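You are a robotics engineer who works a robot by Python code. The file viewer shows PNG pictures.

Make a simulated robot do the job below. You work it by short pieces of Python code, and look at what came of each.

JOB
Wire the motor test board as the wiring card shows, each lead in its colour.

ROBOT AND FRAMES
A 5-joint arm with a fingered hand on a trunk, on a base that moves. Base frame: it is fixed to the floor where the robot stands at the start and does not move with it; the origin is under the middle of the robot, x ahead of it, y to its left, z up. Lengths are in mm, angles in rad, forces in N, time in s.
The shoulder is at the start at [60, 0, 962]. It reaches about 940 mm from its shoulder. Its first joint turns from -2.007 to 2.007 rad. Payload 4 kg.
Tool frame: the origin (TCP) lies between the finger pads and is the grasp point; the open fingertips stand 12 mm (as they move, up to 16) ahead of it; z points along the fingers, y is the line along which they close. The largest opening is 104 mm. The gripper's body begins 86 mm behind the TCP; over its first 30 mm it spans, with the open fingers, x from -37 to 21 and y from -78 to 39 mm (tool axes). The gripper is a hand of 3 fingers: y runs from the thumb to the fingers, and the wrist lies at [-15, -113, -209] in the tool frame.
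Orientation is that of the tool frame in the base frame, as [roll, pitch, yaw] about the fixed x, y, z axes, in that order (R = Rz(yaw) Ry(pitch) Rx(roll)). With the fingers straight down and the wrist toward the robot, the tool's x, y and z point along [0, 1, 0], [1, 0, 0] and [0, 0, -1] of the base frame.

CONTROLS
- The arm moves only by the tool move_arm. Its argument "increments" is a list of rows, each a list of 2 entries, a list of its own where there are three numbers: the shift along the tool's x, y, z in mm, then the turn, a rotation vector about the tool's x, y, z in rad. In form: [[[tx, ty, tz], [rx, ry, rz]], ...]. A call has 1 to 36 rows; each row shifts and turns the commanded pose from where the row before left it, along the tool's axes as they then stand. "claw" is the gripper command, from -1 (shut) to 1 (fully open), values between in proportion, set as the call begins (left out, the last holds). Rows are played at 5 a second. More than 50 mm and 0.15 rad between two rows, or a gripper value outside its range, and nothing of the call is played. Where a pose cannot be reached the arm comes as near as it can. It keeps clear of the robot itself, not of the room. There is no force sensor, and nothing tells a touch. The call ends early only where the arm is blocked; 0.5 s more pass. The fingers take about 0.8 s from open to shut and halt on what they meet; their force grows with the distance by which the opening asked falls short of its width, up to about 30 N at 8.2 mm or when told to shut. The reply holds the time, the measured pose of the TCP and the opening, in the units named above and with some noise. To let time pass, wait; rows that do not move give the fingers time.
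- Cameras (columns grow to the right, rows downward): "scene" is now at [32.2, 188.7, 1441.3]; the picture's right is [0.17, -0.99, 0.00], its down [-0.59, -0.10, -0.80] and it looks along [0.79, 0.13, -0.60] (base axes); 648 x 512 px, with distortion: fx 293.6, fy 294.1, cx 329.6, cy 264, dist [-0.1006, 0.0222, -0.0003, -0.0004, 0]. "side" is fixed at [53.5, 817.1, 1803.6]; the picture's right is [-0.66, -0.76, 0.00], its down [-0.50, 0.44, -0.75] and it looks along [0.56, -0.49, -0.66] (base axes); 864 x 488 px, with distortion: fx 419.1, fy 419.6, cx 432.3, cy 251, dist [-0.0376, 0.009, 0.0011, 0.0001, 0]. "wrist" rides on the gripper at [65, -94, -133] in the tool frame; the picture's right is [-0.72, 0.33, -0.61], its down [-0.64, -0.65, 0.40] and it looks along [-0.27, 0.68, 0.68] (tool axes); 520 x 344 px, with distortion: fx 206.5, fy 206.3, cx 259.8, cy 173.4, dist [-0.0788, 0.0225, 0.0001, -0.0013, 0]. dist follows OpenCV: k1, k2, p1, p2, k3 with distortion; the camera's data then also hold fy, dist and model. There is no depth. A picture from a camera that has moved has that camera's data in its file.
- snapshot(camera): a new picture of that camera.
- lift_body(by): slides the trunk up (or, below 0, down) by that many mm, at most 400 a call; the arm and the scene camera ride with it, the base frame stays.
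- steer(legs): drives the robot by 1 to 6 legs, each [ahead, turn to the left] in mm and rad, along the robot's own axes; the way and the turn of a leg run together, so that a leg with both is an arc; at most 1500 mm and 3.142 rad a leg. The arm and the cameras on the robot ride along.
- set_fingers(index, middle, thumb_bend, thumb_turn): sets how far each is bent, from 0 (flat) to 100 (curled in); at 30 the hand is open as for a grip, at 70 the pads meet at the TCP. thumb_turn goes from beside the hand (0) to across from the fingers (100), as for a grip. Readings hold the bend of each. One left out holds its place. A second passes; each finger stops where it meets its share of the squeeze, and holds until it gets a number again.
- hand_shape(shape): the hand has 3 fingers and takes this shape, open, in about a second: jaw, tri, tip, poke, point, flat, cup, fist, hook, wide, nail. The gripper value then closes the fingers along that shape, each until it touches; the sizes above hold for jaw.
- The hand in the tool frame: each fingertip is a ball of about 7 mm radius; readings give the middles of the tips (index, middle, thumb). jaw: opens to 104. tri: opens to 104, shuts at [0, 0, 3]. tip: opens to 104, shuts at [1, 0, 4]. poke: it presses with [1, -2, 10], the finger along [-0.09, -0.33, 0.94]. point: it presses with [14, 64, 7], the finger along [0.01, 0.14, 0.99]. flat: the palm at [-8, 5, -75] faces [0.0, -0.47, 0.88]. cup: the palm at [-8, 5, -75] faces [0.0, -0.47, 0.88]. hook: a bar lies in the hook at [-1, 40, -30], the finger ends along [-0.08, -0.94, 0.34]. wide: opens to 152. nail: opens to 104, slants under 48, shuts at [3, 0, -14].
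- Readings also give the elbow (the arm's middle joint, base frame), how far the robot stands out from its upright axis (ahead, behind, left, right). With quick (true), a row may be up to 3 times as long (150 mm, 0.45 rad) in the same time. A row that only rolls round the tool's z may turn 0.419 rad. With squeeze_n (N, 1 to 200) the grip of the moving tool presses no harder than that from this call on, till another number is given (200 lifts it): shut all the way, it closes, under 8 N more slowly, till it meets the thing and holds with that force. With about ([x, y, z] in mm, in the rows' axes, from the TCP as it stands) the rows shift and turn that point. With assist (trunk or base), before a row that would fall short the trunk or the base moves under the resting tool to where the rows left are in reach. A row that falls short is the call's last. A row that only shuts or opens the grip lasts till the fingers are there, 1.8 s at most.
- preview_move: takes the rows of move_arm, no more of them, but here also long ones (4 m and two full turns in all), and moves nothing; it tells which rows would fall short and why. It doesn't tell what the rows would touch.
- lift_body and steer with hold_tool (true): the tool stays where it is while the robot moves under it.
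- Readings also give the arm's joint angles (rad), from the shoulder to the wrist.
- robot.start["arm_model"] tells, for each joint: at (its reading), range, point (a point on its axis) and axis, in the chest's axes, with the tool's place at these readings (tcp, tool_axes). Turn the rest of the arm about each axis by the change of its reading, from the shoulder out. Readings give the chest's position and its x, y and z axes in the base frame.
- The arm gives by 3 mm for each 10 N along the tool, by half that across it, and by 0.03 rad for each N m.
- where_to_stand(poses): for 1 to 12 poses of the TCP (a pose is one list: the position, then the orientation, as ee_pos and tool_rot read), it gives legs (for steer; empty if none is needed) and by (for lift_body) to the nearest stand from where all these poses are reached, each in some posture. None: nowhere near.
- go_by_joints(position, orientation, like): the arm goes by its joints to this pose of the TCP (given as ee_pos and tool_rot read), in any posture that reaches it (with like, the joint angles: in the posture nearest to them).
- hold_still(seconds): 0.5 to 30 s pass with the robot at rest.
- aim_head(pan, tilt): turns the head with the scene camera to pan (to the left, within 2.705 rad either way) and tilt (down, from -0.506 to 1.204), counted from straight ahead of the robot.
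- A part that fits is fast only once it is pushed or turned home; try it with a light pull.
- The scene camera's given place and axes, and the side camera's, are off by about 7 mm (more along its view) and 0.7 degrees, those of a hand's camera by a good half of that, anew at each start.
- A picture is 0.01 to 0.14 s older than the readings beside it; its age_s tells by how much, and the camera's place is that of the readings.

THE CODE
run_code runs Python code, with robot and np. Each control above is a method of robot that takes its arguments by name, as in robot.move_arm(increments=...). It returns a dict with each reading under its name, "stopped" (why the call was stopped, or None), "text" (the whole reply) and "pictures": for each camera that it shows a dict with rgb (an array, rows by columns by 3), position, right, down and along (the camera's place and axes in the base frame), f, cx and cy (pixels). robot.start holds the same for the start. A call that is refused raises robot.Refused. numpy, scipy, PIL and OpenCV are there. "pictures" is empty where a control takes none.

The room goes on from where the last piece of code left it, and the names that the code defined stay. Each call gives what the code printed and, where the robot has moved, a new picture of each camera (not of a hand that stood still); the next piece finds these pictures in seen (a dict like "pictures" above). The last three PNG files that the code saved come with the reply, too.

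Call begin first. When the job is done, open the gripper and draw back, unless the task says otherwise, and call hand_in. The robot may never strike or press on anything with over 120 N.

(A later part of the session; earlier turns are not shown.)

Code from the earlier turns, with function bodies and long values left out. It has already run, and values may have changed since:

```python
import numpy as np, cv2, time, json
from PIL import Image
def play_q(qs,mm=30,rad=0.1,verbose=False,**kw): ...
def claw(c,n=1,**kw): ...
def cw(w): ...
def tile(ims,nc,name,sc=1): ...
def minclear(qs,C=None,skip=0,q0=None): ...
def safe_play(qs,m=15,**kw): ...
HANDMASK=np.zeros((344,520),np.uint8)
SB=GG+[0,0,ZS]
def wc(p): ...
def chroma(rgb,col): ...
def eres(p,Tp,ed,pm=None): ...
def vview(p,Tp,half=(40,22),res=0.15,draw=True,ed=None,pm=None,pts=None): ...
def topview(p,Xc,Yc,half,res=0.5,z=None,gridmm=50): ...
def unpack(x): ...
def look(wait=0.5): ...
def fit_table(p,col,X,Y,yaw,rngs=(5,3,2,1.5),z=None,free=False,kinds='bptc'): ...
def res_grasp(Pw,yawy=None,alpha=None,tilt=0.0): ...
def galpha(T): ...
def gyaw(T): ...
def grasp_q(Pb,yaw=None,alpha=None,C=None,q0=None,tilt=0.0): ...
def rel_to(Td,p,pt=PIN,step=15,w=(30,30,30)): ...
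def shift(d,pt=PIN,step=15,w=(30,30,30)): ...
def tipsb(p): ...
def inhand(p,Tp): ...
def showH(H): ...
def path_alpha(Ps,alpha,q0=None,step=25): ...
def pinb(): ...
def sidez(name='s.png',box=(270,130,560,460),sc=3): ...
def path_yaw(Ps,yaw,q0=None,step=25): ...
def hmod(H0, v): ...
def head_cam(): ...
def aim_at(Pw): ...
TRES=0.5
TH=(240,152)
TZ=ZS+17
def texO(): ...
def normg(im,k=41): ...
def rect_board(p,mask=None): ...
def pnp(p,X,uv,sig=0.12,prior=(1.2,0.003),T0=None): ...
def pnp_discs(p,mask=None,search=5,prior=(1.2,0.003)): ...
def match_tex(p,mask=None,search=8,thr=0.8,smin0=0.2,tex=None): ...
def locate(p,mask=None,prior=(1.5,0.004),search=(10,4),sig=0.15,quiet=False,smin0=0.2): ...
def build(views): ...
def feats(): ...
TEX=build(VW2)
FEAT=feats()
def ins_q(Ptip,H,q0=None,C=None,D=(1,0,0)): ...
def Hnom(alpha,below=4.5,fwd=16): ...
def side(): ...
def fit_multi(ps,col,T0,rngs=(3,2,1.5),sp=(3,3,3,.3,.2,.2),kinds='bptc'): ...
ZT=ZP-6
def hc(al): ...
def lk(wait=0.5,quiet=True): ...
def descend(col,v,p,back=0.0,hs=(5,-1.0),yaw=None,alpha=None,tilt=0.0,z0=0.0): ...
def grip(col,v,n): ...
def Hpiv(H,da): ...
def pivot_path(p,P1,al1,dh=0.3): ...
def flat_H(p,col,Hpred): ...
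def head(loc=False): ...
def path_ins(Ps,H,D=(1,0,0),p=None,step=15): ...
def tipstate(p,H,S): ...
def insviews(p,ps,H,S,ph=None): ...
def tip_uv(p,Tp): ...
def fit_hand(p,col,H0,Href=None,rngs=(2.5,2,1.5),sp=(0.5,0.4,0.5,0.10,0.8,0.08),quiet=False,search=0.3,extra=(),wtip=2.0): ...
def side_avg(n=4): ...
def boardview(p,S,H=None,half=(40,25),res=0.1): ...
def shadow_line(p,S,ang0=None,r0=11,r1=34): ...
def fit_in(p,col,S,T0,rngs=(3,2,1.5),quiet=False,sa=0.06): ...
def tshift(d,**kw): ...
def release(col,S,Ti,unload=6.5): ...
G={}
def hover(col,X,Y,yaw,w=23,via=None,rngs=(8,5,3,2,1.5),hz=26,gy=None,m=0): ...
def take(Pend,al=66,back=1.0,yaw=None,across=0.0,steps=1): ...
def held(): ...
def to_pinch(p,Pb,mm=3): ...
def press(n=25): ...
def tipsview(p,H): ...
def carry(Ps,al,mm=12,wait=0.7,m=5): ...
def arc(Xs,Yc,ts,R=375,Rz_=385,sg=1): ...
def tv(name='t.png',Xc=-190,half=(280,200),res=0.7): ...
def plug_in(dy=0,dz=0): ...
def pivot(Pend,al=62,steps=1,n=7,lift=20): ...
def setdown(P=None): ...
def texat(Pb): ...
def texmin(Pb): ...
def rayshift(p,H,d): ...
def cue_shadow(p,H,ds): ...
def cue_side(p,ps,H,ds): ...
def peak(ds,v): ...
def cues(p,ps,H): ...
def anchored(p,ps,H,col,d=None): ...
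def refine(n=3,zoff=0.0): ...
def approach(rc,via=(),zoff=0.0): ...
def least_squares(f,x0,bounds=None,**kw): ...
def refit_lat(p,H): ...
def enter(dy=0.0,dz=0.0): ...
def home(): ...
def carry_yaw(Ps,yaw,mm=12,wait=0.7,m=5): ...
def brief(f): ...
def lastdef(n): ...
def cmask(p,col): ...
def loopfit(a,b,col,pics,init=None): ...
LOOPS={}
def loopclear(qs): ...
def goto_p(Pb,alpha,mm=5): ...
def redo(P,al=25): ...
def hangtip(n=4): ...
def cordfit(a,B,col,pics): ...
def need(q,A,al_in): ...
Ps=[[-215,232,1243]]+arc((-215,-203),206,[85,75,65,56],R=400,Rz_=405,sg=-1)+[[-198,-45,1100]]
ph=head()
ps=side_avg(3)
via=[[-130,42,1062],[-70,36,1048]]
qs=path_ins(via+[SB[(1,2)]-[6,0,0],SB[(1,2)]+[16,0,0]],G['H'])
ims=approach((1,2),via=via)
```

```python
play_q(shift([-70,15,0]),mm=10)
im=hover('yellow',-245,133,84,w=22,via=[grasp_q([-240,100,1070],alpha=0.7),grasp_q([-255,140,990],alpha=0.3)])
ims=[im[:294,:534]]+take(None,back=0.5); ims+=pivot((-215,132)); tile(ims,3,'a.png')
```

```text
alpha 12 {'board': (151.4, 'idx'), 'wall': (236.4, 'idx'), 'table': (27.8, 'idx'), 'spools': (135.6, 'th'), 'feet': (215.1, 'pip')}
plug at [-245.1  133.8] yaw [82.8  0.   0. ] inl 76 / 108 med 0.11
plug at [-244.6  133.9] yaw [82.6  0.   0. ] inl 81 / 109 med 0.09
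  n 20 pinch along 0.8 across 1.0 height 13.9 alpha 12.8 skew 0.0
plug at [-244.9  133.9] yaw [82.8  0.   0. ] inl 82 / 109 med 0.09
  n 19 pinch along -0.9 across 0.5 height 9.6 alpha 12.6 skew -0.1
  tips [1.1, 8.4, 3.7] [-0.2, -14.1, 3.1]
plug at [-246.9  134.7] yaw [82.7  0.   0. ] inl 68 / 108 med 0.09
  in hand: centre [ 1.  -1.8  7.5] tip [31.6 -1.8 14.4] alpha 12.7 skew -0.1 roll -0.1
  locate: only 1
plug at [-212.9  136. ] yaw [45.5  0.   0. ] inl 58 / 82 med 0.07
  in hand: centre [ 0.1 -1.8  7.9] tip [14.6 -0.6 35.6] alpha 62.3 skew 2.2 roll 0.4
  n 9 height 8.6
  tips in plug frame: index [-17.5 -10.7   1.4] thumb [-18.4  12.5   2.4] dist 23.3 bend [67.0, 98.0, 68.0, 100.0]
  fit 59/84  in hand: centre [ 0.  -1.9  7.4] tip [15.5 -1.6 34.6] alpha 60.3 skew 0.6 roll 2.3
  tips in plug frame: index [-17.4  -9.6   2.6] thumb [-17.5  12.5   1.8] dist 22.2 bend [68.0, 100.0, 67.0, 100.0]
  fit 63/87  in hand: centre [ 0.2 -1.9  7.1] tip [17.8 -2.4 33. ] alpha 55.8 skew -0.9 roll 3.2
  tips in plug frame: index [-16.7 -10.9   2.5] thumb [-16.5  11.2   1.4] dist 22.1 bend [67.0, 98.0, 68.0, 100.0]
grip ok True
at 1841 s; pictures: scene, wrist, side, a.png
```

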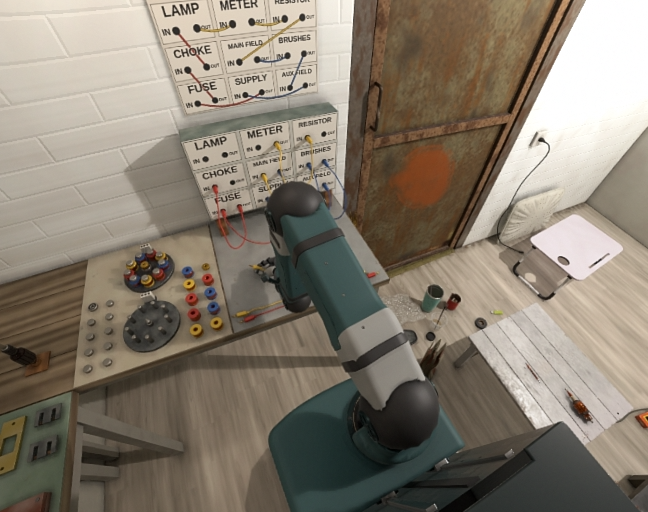

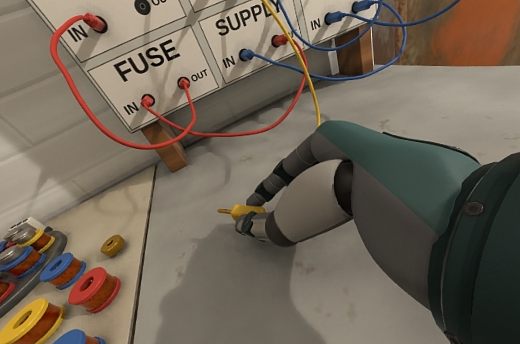

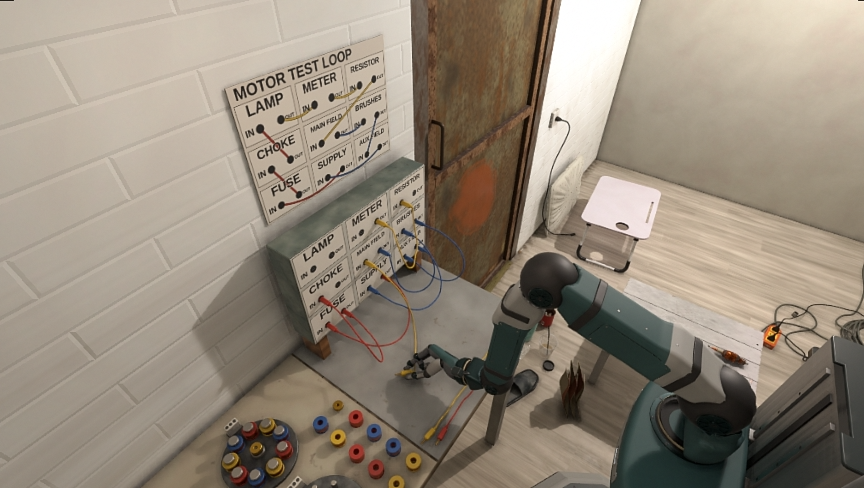

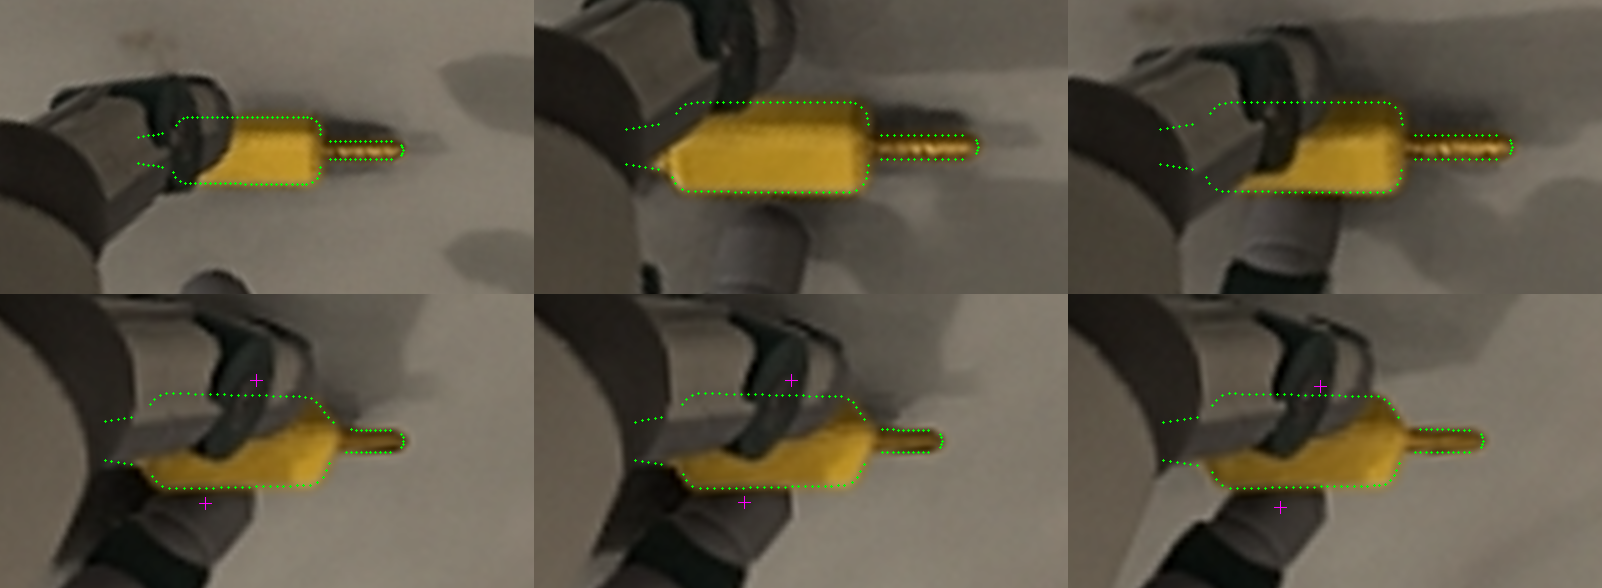

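```python
r=carry([[-235,120,900],[-235,80,1040],[-215,-110,1140]],72,mm=10)
ims=approach((0,5),via=[[-110,-188,1155]])
tile(ims,3,'c.png');sidez()
```

```text
fit 64/88  in hand: centre [ 0.1 -1.8  7.2] tip [18.3 -2.4 32.7] alpha 54.5 skew -1.1 roll 1.5
  at [-213. -111. 1138.] tips dist 22.1
{'board': (51.2, 'th'), 'wall': (136.2, 'th'), 'table': (305.0, 'mpip'), 'spools': (451.8, 'wrist'), 'feet': (224.3, 'idx')} [0.358 0.678 1.268 0.458 1.869]
  fit 61/86  in hand: centre [ 0.3 -1.9  7.2] tip [17.7 -2.2 33.2] alpha 56.2 skew -0.7 roll 3.4
  tip rel socket [-26.59   3.19  -1.94] yaw 1.0 pitch -1.4 n 0 pinch [-60.8  -0.3  -0.4]
Traceback (most recent call last):
  File "code149", line 2, in <module>
    ims=approach((0,5),via=[[-110,-188,1155]])
Exception: check
at 1859 s; pictures: scene, wrist, side
```

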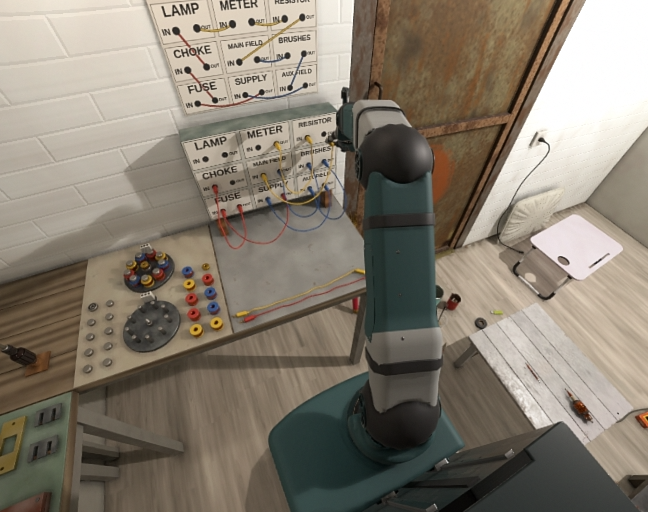

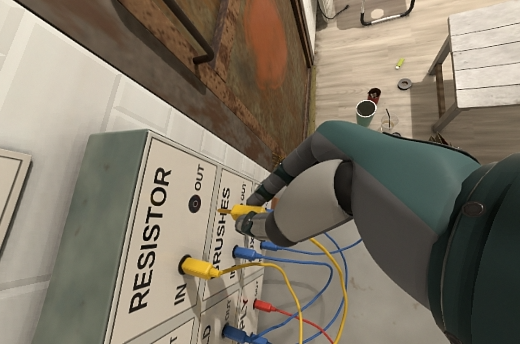

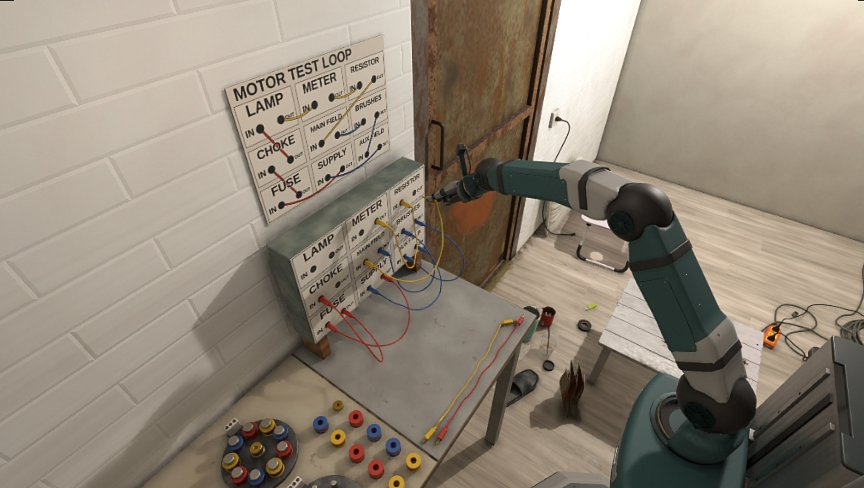

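```python
for n in ['locate','withT','camT','look','fit_in','anchored','boardview','tipstate','refit_lat']:
    b=lastdef(n);print('#',n,b[0] if b else None)
    if b: print(b[1])
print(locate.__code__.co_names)
```

```text
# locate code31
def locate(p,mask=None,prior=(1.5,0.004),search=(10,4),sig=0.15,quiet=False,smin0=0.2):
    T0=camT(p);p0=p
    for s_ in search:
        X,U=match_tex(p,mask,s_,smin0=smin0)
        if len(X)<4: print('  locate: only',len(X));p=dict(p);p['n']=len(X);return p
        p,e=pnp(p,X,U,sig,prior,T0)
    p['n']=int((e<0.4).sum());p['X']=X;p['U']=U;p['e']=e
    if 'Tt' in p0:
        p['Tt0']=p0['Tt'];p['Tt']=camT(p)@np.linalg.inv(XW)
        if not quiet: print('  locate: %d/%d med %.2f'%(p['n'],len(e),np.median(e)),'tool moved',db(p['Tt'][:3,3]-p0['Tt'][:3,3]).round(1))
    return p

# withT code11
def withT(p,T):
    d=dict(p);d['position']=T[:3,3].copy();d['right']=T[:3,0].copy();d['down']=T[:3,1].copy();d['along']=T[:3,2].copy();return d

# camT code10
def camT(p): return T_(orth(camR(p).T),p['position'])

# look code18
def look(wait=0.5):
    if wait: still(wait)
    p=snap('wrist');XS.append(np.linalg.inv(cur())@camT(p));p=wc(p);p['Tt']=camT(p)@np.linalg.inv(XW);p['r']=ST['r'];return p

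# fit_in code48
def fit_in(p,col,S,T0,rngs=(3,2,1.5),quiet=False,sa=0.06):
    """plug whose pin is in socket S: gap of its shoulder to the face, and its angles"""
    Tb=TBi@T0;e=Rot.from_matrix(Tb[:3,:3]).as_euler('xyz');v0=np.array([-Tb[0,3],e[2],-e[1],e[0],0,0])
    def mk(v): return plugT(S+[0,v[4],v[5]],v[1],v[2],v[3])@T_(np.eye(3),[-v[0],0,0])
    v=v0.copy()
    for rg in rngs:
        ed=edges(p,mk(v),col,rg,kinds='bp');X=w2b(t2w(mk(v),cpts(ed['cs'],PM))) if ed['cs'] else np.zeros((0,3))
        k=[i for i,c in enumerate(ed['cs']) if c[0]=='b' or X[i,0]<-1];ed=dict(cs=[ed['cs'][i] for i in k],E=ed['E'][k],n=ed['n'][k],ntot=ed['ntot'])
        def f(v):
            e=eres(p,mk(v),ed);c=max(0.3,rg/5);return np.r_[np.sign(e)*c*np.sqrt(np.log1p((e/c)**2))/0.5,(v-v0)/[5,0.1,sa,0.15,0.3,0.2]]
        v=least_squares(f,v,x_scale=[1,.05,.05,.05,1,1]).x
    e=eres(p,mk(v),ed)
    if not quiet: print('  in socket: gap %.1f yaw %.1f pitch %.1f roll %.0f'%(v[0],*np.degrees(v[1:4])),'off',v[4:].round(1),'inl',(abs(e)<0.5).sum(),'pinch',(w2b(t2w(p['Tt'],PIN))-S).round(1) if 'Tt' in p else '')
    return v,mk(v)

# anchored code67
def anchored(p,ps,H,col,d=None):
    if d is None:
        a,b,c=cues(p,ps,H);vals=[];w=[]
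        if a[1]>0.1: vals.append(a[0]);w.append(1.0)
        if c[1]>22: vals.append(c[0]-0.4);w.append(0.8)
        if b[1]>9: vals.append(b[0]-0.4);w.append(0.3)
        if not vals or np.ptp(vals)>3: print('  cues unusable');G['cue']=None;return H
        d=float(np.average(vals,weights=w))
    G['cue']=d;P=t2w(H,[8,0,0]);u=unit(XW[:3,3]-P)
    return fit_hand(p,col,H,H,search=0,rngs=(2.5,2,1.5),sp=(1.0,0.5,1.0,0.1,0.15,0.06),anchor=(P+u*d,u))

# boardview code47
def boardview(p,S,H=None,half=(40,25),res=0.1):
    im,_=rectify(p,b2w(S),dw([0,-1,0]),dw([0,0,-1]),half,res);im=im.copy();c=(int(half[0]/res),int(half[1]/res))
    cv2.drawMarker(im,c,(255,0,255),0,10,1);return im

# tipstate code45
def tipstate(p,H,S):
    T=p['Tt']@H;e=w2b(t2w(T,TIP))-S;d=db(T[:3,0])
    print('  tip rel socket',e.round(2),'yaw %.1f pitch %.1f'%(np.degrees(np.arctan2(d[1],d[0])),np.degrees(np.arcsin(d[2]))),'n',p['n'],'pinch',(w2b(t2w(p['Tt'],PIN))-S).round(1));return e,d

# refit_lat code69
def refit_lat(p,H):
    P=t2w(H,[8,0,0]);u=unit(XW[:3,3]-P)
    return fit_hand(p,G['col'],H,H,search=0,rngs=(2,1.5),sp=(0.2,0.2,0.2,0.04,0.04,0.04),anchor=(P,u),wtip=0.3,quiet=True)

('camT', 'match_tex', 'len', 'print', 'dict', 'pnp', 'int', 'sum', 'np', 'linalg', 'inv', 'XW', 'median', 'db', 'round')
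at 1859 s; pictures: none, as the robot has not moved
```

```python
for n in ['match_tex','pnp','cues']:
    b=lastdef(n);print('#',n,b[0] if b else None)
    if b: print(b[1])
p=look(0);X,U=match_tex(p,HANDMASK,10,smin0=0.2);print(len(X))
p2=locate(p,HANDMASK);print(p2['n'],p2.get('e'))
```

```text
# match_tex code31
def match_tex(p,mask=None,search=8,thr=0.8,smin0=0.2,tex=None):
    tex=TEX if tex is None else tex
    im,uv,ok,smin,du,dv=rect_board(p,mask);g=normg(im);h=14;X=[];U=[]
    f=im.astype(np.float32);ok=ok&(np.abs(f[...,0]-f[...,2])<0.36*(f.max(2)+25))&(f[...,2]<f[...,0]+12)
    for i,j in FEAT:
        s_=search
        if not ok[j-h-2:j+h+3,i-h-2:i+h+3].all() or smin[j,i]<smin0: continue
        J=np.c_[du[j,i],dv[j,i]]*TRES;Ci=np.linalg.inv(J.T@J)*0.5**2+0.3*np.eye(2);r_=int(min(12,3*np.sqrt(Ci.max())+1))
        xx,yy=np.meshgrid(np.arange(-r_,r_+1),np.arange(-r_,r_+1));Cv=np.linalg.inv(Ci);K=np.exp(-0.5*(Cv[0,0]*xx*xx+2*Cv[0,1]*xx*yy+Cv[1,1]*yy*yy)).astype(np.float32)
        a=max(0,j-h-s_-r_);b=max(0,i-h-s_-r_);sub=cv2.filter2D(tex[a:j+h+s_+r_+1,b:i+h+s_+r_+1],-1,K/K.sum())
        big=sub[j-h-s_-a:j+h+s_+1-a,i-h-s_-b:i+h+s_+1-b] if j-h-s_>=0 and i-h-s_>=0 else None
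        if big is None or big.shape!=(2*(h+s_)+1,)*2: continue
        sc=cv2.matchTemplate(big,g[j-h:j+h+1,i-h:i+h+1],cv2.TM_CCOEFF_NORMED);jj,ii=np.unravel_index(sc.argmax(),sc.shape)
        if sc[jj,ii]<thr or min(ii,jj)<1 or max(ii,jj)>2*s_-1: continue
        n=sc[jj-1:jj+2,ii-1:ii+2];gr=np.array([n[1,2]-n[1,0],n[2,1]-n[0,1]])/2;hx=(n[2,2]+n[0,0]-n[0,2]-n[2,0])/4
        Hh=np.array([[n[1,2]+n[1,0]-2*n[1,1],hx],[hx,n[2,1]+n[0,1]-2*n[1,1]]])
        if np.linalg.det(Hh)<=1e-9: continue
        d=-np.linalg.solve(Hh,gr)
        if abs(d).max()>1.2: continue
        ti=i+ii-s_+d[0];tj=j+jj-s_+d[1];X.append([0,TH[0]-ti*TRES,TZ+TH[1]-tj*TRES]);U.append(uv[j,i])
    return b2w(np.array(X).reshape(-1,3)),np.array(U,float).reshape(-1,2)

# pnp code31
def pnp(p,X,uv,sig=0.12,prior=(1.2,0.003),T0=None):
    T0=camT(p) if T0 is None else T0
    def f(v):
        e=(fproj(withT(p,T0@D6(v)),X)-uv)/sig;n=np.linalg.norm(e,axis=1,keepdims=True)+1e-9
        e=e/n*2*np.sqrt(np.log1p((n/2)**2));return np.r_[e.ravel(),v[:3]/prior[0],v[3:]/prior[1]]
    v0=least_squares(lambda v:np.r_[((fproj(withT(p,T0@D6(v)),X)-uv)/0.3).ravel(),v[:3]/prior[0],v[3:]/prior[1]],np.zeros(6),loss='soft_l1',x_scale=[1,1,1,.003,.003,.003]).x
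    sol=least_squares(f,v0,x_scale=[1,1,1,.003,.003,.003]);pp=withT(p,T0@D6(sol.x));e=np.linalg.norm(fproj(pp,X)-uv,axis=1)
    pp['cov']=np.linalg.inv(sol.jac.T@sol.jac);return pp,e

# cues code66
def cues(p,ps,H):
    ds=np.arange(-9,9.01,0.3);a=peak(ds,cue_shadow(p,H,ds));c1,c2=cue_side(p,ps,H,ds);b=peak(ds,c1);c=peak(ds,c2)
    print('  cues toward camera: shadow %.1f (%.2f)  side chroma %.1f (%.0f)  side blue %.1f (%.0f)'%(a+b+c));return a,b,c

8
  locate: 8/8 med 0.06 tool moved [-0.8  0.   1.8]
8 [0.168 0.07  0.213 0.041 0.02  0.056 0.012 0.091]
at 1859 s; pictures: none, as the robot has not moved
```

```python
print(len(FEAT),TRES,TH,TZ,TEX.shape,TEX.dtype,type(FEAT))
FEAT0=[tuple(f) for f in FEAT]
g=TEX.astype(np.float32)
ev=cv2.cornerMinEigenVal(cv2.GaussianBlur(g,(0,0),1.0),21,3)
thr=np.percentile([ev[j,i] for i,j in FEAT0],25);print(thr)
new=[]
for j in range(18,g.shape[0]-18,9):
    for i in range(18,g.shape[1]-18,9):
        z=TZ+TH[1]-j*TRES
        if z>1060 and ev[j,i]>thr and min((i-a)**2+(j-b)**2 for a,b in FEAT0)>36: new.append((i,j))
print(len(new));FEAT=FEAT0+new
import time
for k in range(3):
    p=look(0);t=time.time();p2=locate(p,HANDMASK);print(p2['n'],time.time()-t,np.sqrt(np.diag(p2['cov'])).round(4));tipstate(p2,G['H'],SB[(0,5)])
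im=cv2.resize(p['rgb'],None,fx=2,fy=2,interpolation=cv2.INTER_CUBIC).copy()
for u in p2['U']: cv2.circle(im,(int(u[0]*2+1),int(u[1]*2+1)),2,(0,255,0),-1)
Image.fromarray(im).save('a.png')
```

```text
386 0.5 (240, 152) 1063.049917249905 (609, 961) float32 <class 'list'>
0.007306412
512
  locate: 17/17 med 0.04 tool moved [-0.9  0.1  1.9]
17 1.3657183647155762 [0.36  0.316 0.33  0.001 0.002 0.001]
  tip rel socket [-27.47   3.27  -0.1 ] yaw 1.0 pitch -1.5 n 17 pinch [-61.7  -0.2   1.6]
  locate: 13/13 med 0.06 tool moved [-0.8  0.1  1.8]
13 1.2840490341186523 [0.373 0.263 0.372 0.001 0.002 0.001]
  tip rel socket [-27.37   3.26  -0.22] yaw 1.0 pitch -1.5 n 13 pinch [-61.6  -0.2   1.4]
  locate: 24/24 med 0.04 tool moved [-0.9  0.1  1.9]
24 1.3152363300323486 [0.232 0.135 0.147 0.001 0.001 0.001]
  tip rel socket [-27.48   3.27  -0.09] yaw 1.0 pitch -1.5 n 24 pinch [-61.7  -0.2   1.5]
at 1859 s; pictures: a.png
```

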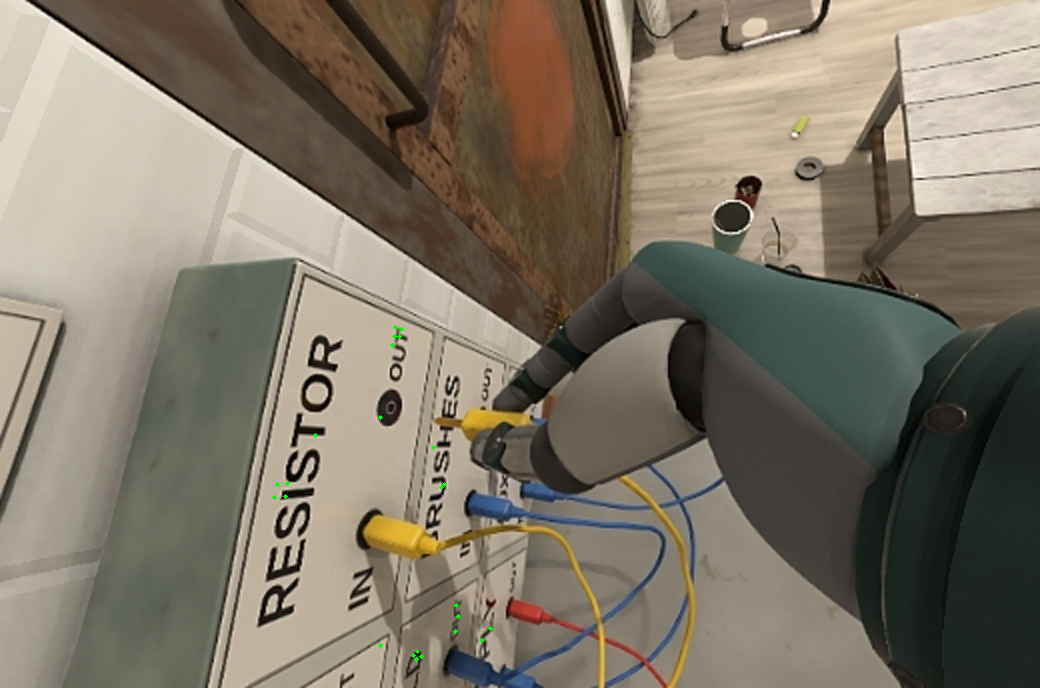

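```python
s=lastdef('match_tex')[1]
s2=s.replace("f=im.astype(np.float32);ok=ok&(np.abs(f[...,0]-f[...,2])<0.36*(f.max(2)+25))&(f[...,2]<f[...,0]+12)","f=cv2.GaussianBlur(im.astype(np.float32),(0,0),1.5);ok=ok&(np.abs(f[...,0]-f[...,2])<0.36*(f.max(2)+45))&(f[...,2]<f[...,0]+20)")
assert s2!=s
match_tex_old=match_tex
exec(s2,globals())
FEAT=FEAT0+new[::2]
for k in range(3):
    p=look(0);t=time.time();p2=locate(p,HANDMASK);print(p2['n'],time.time()-t,np.sqrt(np.diag(p2['cov'])).round(4));tipstate(p2,G['H'],SB[(0,5)])
im=cv2.resize(p['rgb'],None,fx=2,fy=2,interpolation=cv2.INTER_CUBIC).copy()
for u in p2['U']: cv2.circle(im,(int(u[0]*2+1),int(u[1]*2+1)),2,(0,255,0),-1)
Image.fromarray(im).save('a.png')
```

```text
locate: 128/128 med 0.07 tool moved [-0.8  0.   1.8]
128 1.6016855239868164 [0.094 0.082 0.057 0.    0.    0.   ]
  tip rel socket [-27.4    3.22  -0.16] yaw 1.1 pitch -1.5 n 128 pinch [-61.6  -0.2   1.5]
  locate: 128/128 med 0.07 tool moved [-0.8  0.   1.8]
128 1.5119526386260986 [0.094 0.082 0.057 0.    0.    0.   ]
  tip rel socket [-27.4    3.22  -0.16] yaw 1.1 pitch -1.5 n 128 pinch [-61.6  -0.2   1.5]
  locate: 128/128 med 0.07 tool moved [-0.8  0.   1.8]
128 1.817779779434204 [0.094 0.082 0.057 0.    0.    0.   ]
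  tip rel socket [-27.4    3.22  -0.16] yaw 1.0 pitch -1.5 n 128 pinch [-61.6  -0.2   1.5]
at 1859 s; pictures: a.png
```

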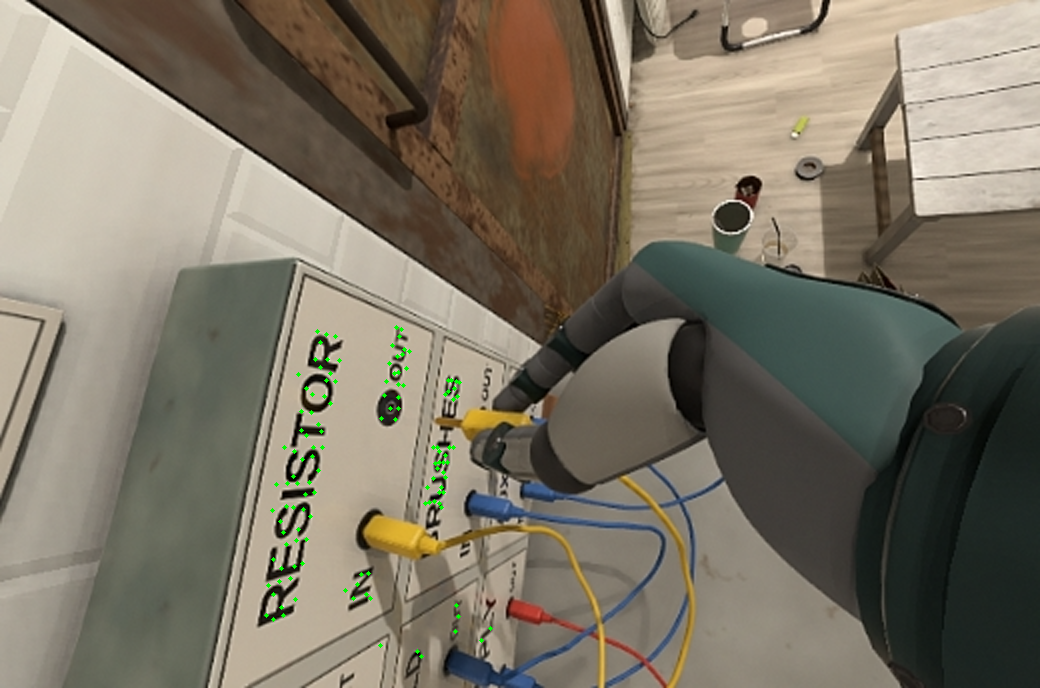

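```python
ims=approach((0,5))
tile(ims,3,'c.png');sidez()
```

```text
{'board': (51.3, 'idx'), 'wall': (136.3, 'idx'), 'table': (303.7, 'mpip'), 'spools': (535.5, 'th'), 'feet': (224.0, 'idx')} [0.357 0.668 1.299 0.412 1.887]
  fit 65/89  in hand: centre [ 0.3 -1.9  7.1] tip [18.1 -2.6 32.8] alpha 55.5 skew -1.3 roll 3.4
  tip rel socket [-26.08   0.47  -0.04] yaw -0.0 pitch 0.3 n 131 pinch [-60.3  -2.4   0.5]
  fit 60/84  in hand: centre [ 0.4 -1.8  7.2] tip [17.5 -1.9 33.4] alpha 56.9 skew -0.2 roll 3.4
  tip rel socket [-6.45 -0.63 -0.89] yaw 0.2 pitch -1.4 n 97 pinch [-40.8  -3.6   0.6]
  cues toward camera: shadow 0.5 (0.24)  side chroma 1.9 (20)  side blue 1.7 (62)
  fit 64/88  in hand: centre [ 0.4 -2.1  6.5] tip [17.7 -2.5 32.5] alpha 56.3 skew -0.6 roll 4.6
  tip rel socket [-6.99 -0.65 -0.02] yaw 0.1 pitch -0.6 n 97 pinch [-40.8  -3.6   0.6]
  fit 63/88  in hand: centre [ 0.4 -2.2  6.5] tip [17.9 -2.7 32.5] alpha 56.0 skew -1.0 roll 4.9
  cues toward camera: shadow -0.7 (0.26)  side chroma 0.8 (19)  side blue 0.5 (56)
  fit 63/88  in hand: centre [ 0.5 -2.1  6.7] tip [17.8 -2.6 32.7] alpha 56.3 skew -0.8 roll 5.1
  tip rel socket [-5.23 -0.41 -0.45] yaw -0.1 pitch 0.1 n 97 pinch [-39.2  -3.2  -0.3]
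at 1864 s; pictures: scene, wrist, side, s.png
```

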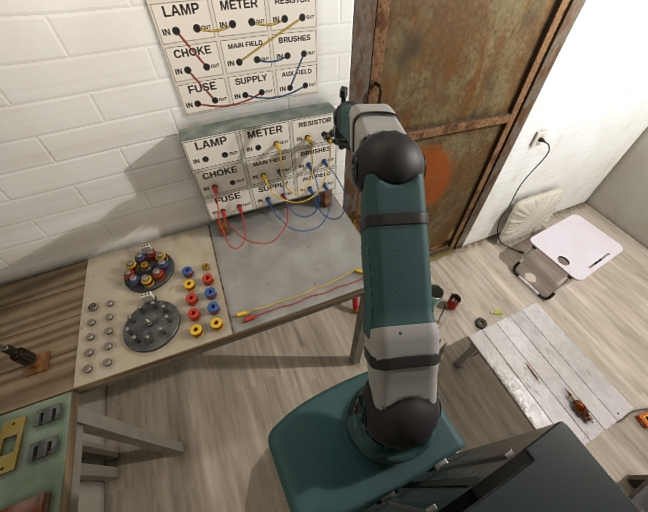

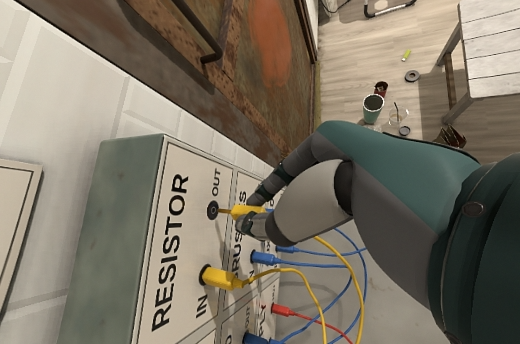

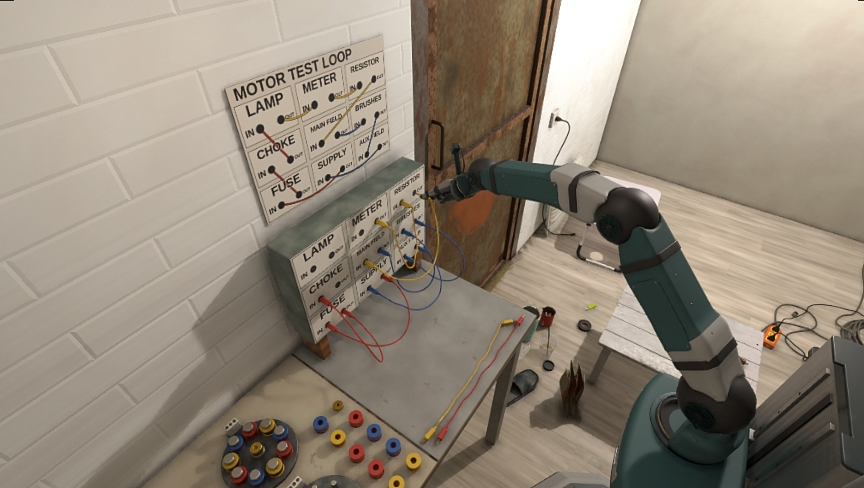

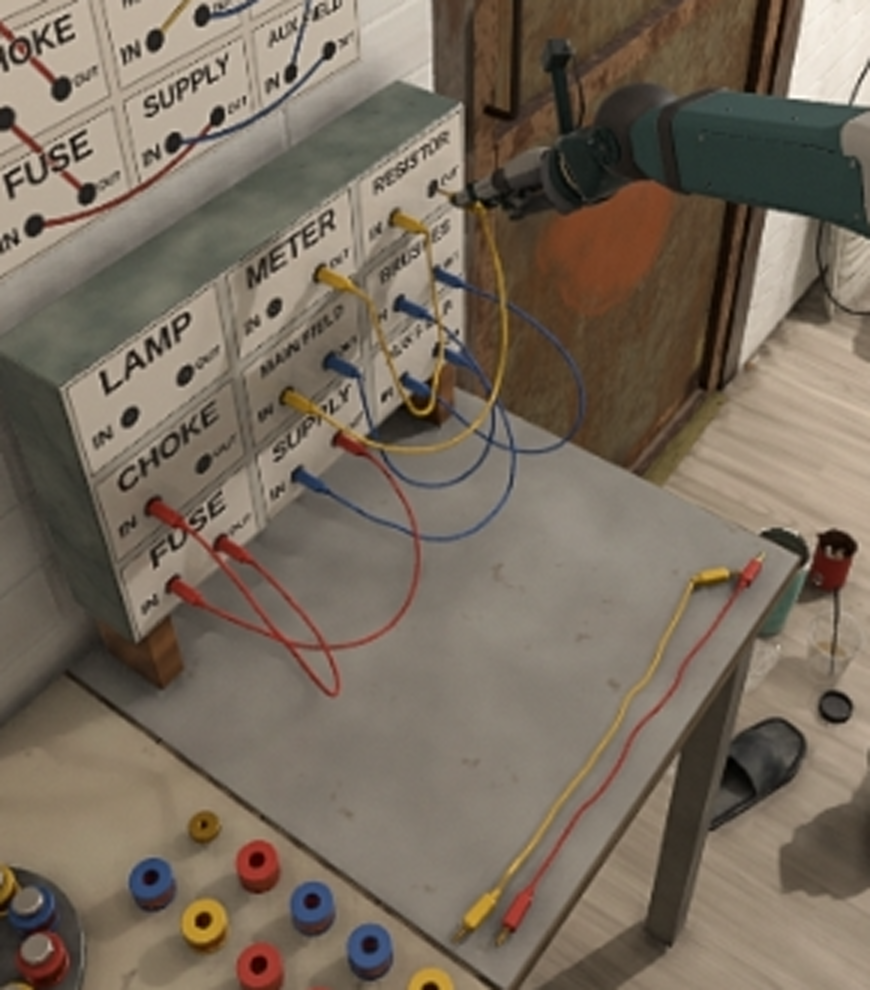

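```python
plug_in(); tv('t.png',Xc=-300,half=(280,100),res=0.5)
```

```text
tip rel socket [-2.25 -0.17 -0.5 ] yaw -0.1 pitch 0.1 n 95 pinch [-36.2  -2.9  -0.3]
  tip rel socket [ 3.3  -0.28  0.19] yaw -0.0 pitch 0.1 n 92 pinch [-30.7  -3.1   0.4]
  in socket: gap 13.3 yaw 0.4 pitch -0.0 roll 44 off [-0.1 -0. ] inl 55 pinch [-30.7  -3.1   0.4]
  in socket: gap 10.4 yaw 1.5 pitch 0.1 roll 43 off [-0.2  0. ] inl 49 pinch [-27.5  -3.8   1.1]
  in socket: gap 6.7 yaw 1.8 pitch -0.2 roll 42 off [-0.2 -0. ] inl 38 pinch [-23.7  -3.9   1.2]
  lag 0.0 slip 0.4
  in socket: gap 6.9 yaw 0.3 pitch -1.0 roll 43 off [-0.1 -0. ] inl 38 pinch [-23.9  -3.5   0.6]
  in socket: gap 7.1 yaw 0.4 pitch -1.3 roll 43 off [-0.1  0. ] inl 60 pinch [-27.7   0.7   0.3]
  in socket: gap 6.8 yaw 0.5 pitch -1.7 roll 44 off [-0.  0.] inl 42 pinch [-27.5   0.3  -0. ]
  in socket: gap 6.6 yaw 0.4 pitch -1.9 roll 44 off [-0.1  0. ] inl 44 pinch [-26.8   0.2   0.6]
  in socket: gap 5.3 yaw 0.8 pitch -1.8 roll 44 off [-0.1  0. ] inl 42 pinch [-25.2  -0.    0.2]
  in socket: gap 3.9 yaw 1.1 pitch -1.5 roll 44 off [-0.  0.] inl 42 pinch [-23.4   0.1   0.4]
  in socket: gap -0.0 yaw 0.9 pitch -0.6 roll 44 off [-0.1  0. ] inl 44 pinch [-19.7   0.2   0.3]
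  lag 6.3 [[0.7, 10.4, 4.2], [-8.3, -1.5, -59.4], [0.1, -10.2, 1.7]]
  in socket: gap 0.5 yaw -0.7 pitch -1.0 roll 44 off [-0.   0.1] inl 61 pinch [-23.8   0.5   0.3]
HOME (0, 5)
at 1892 s; pictures: scene, wrist, side, a.png, b.png, t.png
```

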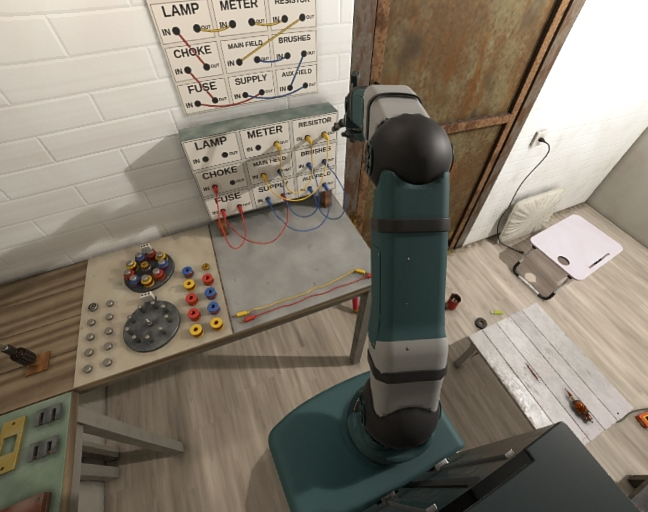

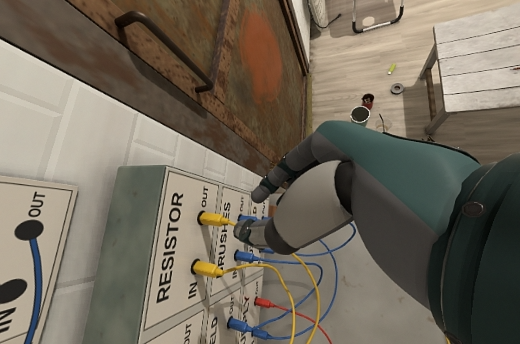

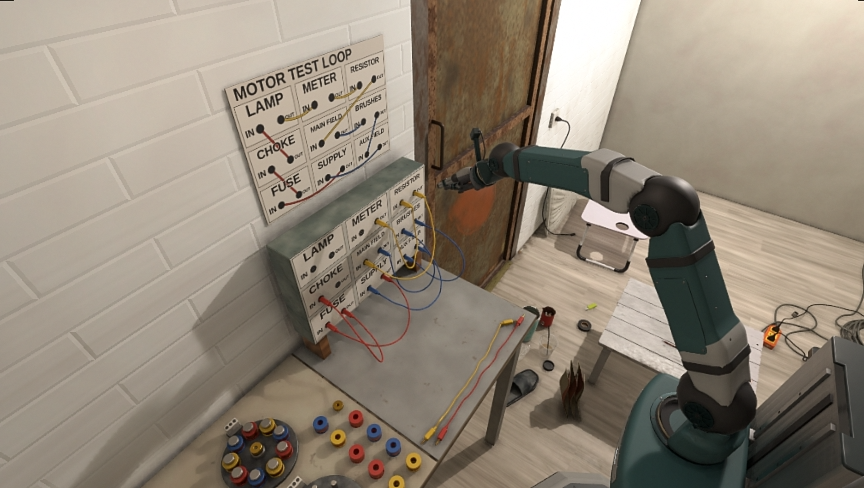

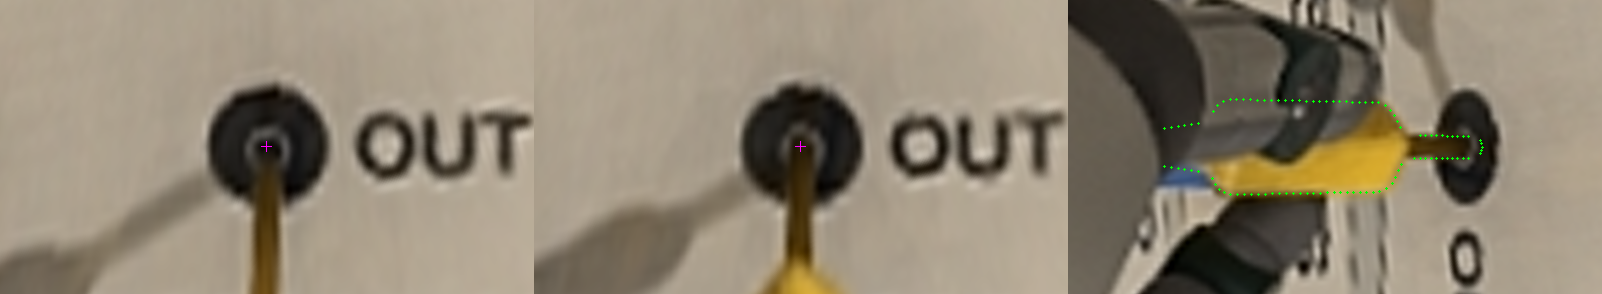

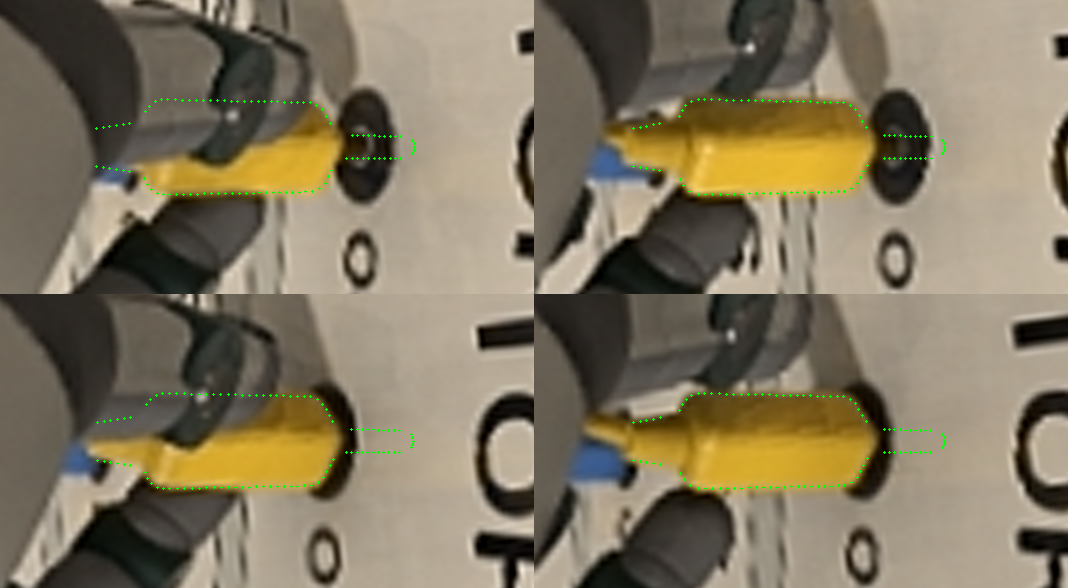

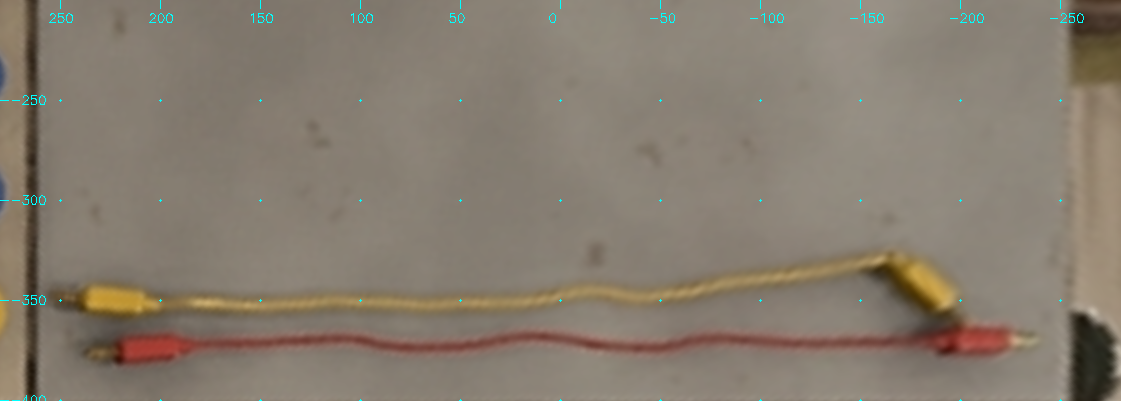

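```python
play_q(shift([-30,0,20]))
claw(cw(17),squeeze_n=10)
qs=[grasp_q([-240,-20,1170],alpha=0.7),grasp_q([-340,170,1000],alpha=0.3),grasp_q([-372,176,ZT+34],alpha=np.radians(14))]
print(minclear(qs),loopclear(qs));safe_play(qs,m=5,mm=22)
p=lk();print(p['n'])
v2,T2=fit_table(p,'yellow',-349,223,np.radians(88),rngs=(4,3,2,1.5))
v,Tp=fit_table(p,'red',-374,207,np.radians(93),rngs=(4,3,2,1.5));G.update(col='red',v=v,p=p,Tp=Tp)
tile([vview(p,Tp,half=(54,36),res=0.2)],2,'a.png')
```

```text
{'board': (114.9, 'idx'), 'wall': (199.9, 'idx'), 'table': (25.8, 'idx'), 'spools': (93.8, 'th'), 'feet': (309.3, 'idx')} (96.9, 'idx', ((0, 3), (0, 4)))
71
plug at [-350.   223.9] yaw [84.4  0.   0. ] inl 110 / 110 med 0.18
plug at [-373.8  206. ] yaw [94.7  0.   0. ] inl 106 / 109 med 0.13
at 1901 s; pictures: scene, wrist, side, a.png
```

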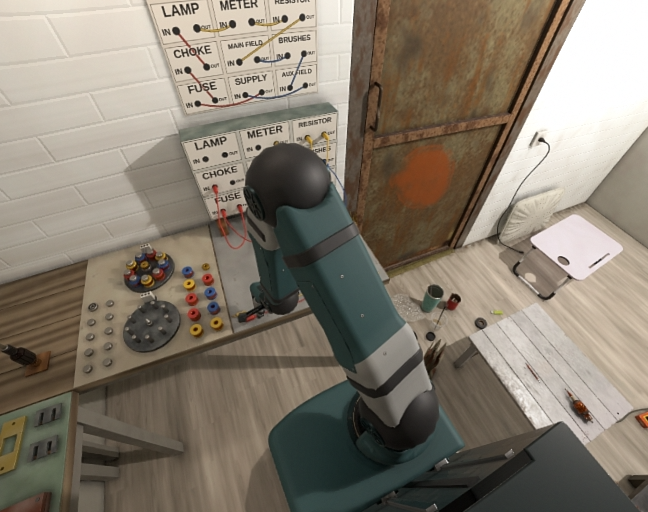

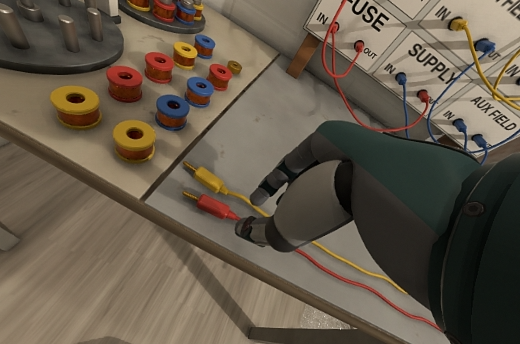

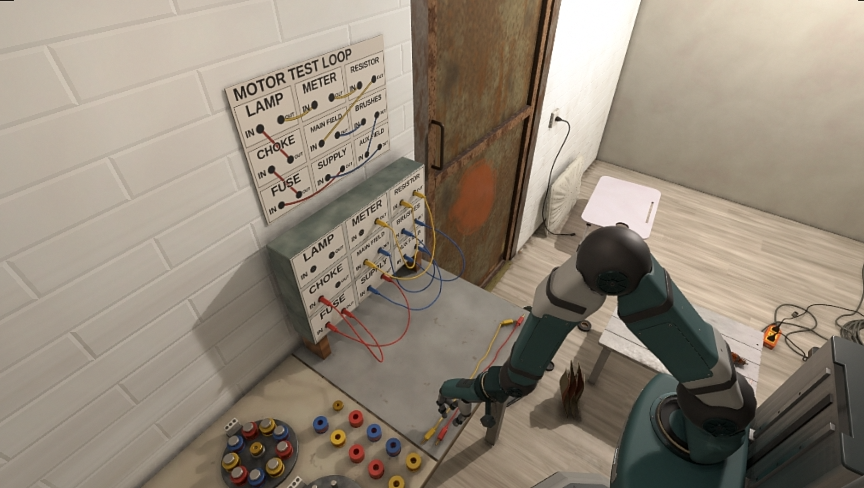

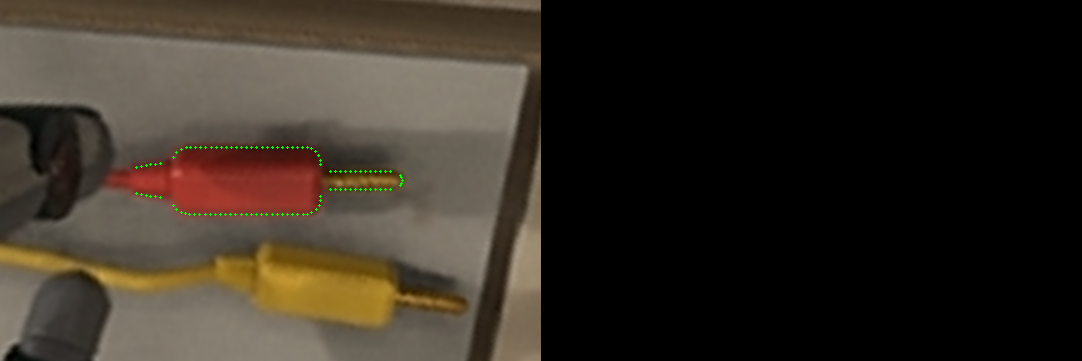

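```python
v=G['v'];d=np.array([np.cos(v[2]),np.sin(v[2])]);nrm=np.array([-d[1],d[0]])
P=v[:2]-4*d+2*nrm
p=goto_p([P[0],P[1],ZT+23],13)
v,Tp=fit_table(p,'red',*v,rngs=(3,2,1.5));P=v[:2]-4*d+2*nrm
p=goto_p([P[0],P[1],ZT+16],13)
p=goto_p([P[0],P[1],ZT+9.5],13,mm=3)
v,Tp=fit_table(p,'red',*v,rngs=(3,2,1.5));ims=[vview(p,Tp,half=(54,36),res=0.2)]
p=goto_p([v[0]-1.5*d[0]+0.5*nrm[0],v[1]-1.5*d[1],ZT+9.3],13,mm=3)
claw(-1,squeeze_n=5);p=lk(1.0);print(p['r']['fingertips'])
v,Tp=fit_table(p,'red',*v,rngs=(4,3,2,1.5));H=inhand(p,Tp);showH(H);G.update(H=H,Hr=H,p=p,v=v);ims.append(vview(p,Tp,half=(54,36),res=0.2));tile(ims,2,'a.png')
```

```text
n 60 pinch [-376.7  199.6   22.7]
plug at [-373.6  205.8] yaw [94.9  0.   0. ] inl 81 / 108 med 0.1
  n 55 pinch [-374.6  201.7   15.7]
  n 54 pinch [-374.7  201.2    9.7]
plug at [-373.7  205.8] yaw [95.  0.  0.] inl 85 / 108 med 0.08
  n 54 pinch [-374.5  204.6    9.5]
[[1.4, 9.7, 4.3], [-8.3, -2.9, -56.9], [-0.3, -12.7, 3.4]]
plug at [-375.8  206.4] yaw [94.6  0.   0. ] inl 72 / 109 med 0.08
  in hand: centre [ 1.4 -1.1  7.1] tip [31.9 -1.7 14.2] alpha 13.1 skew -1.1 roll -0.1
at 1910 s; pictures: scene, wrist, side, a.png
```

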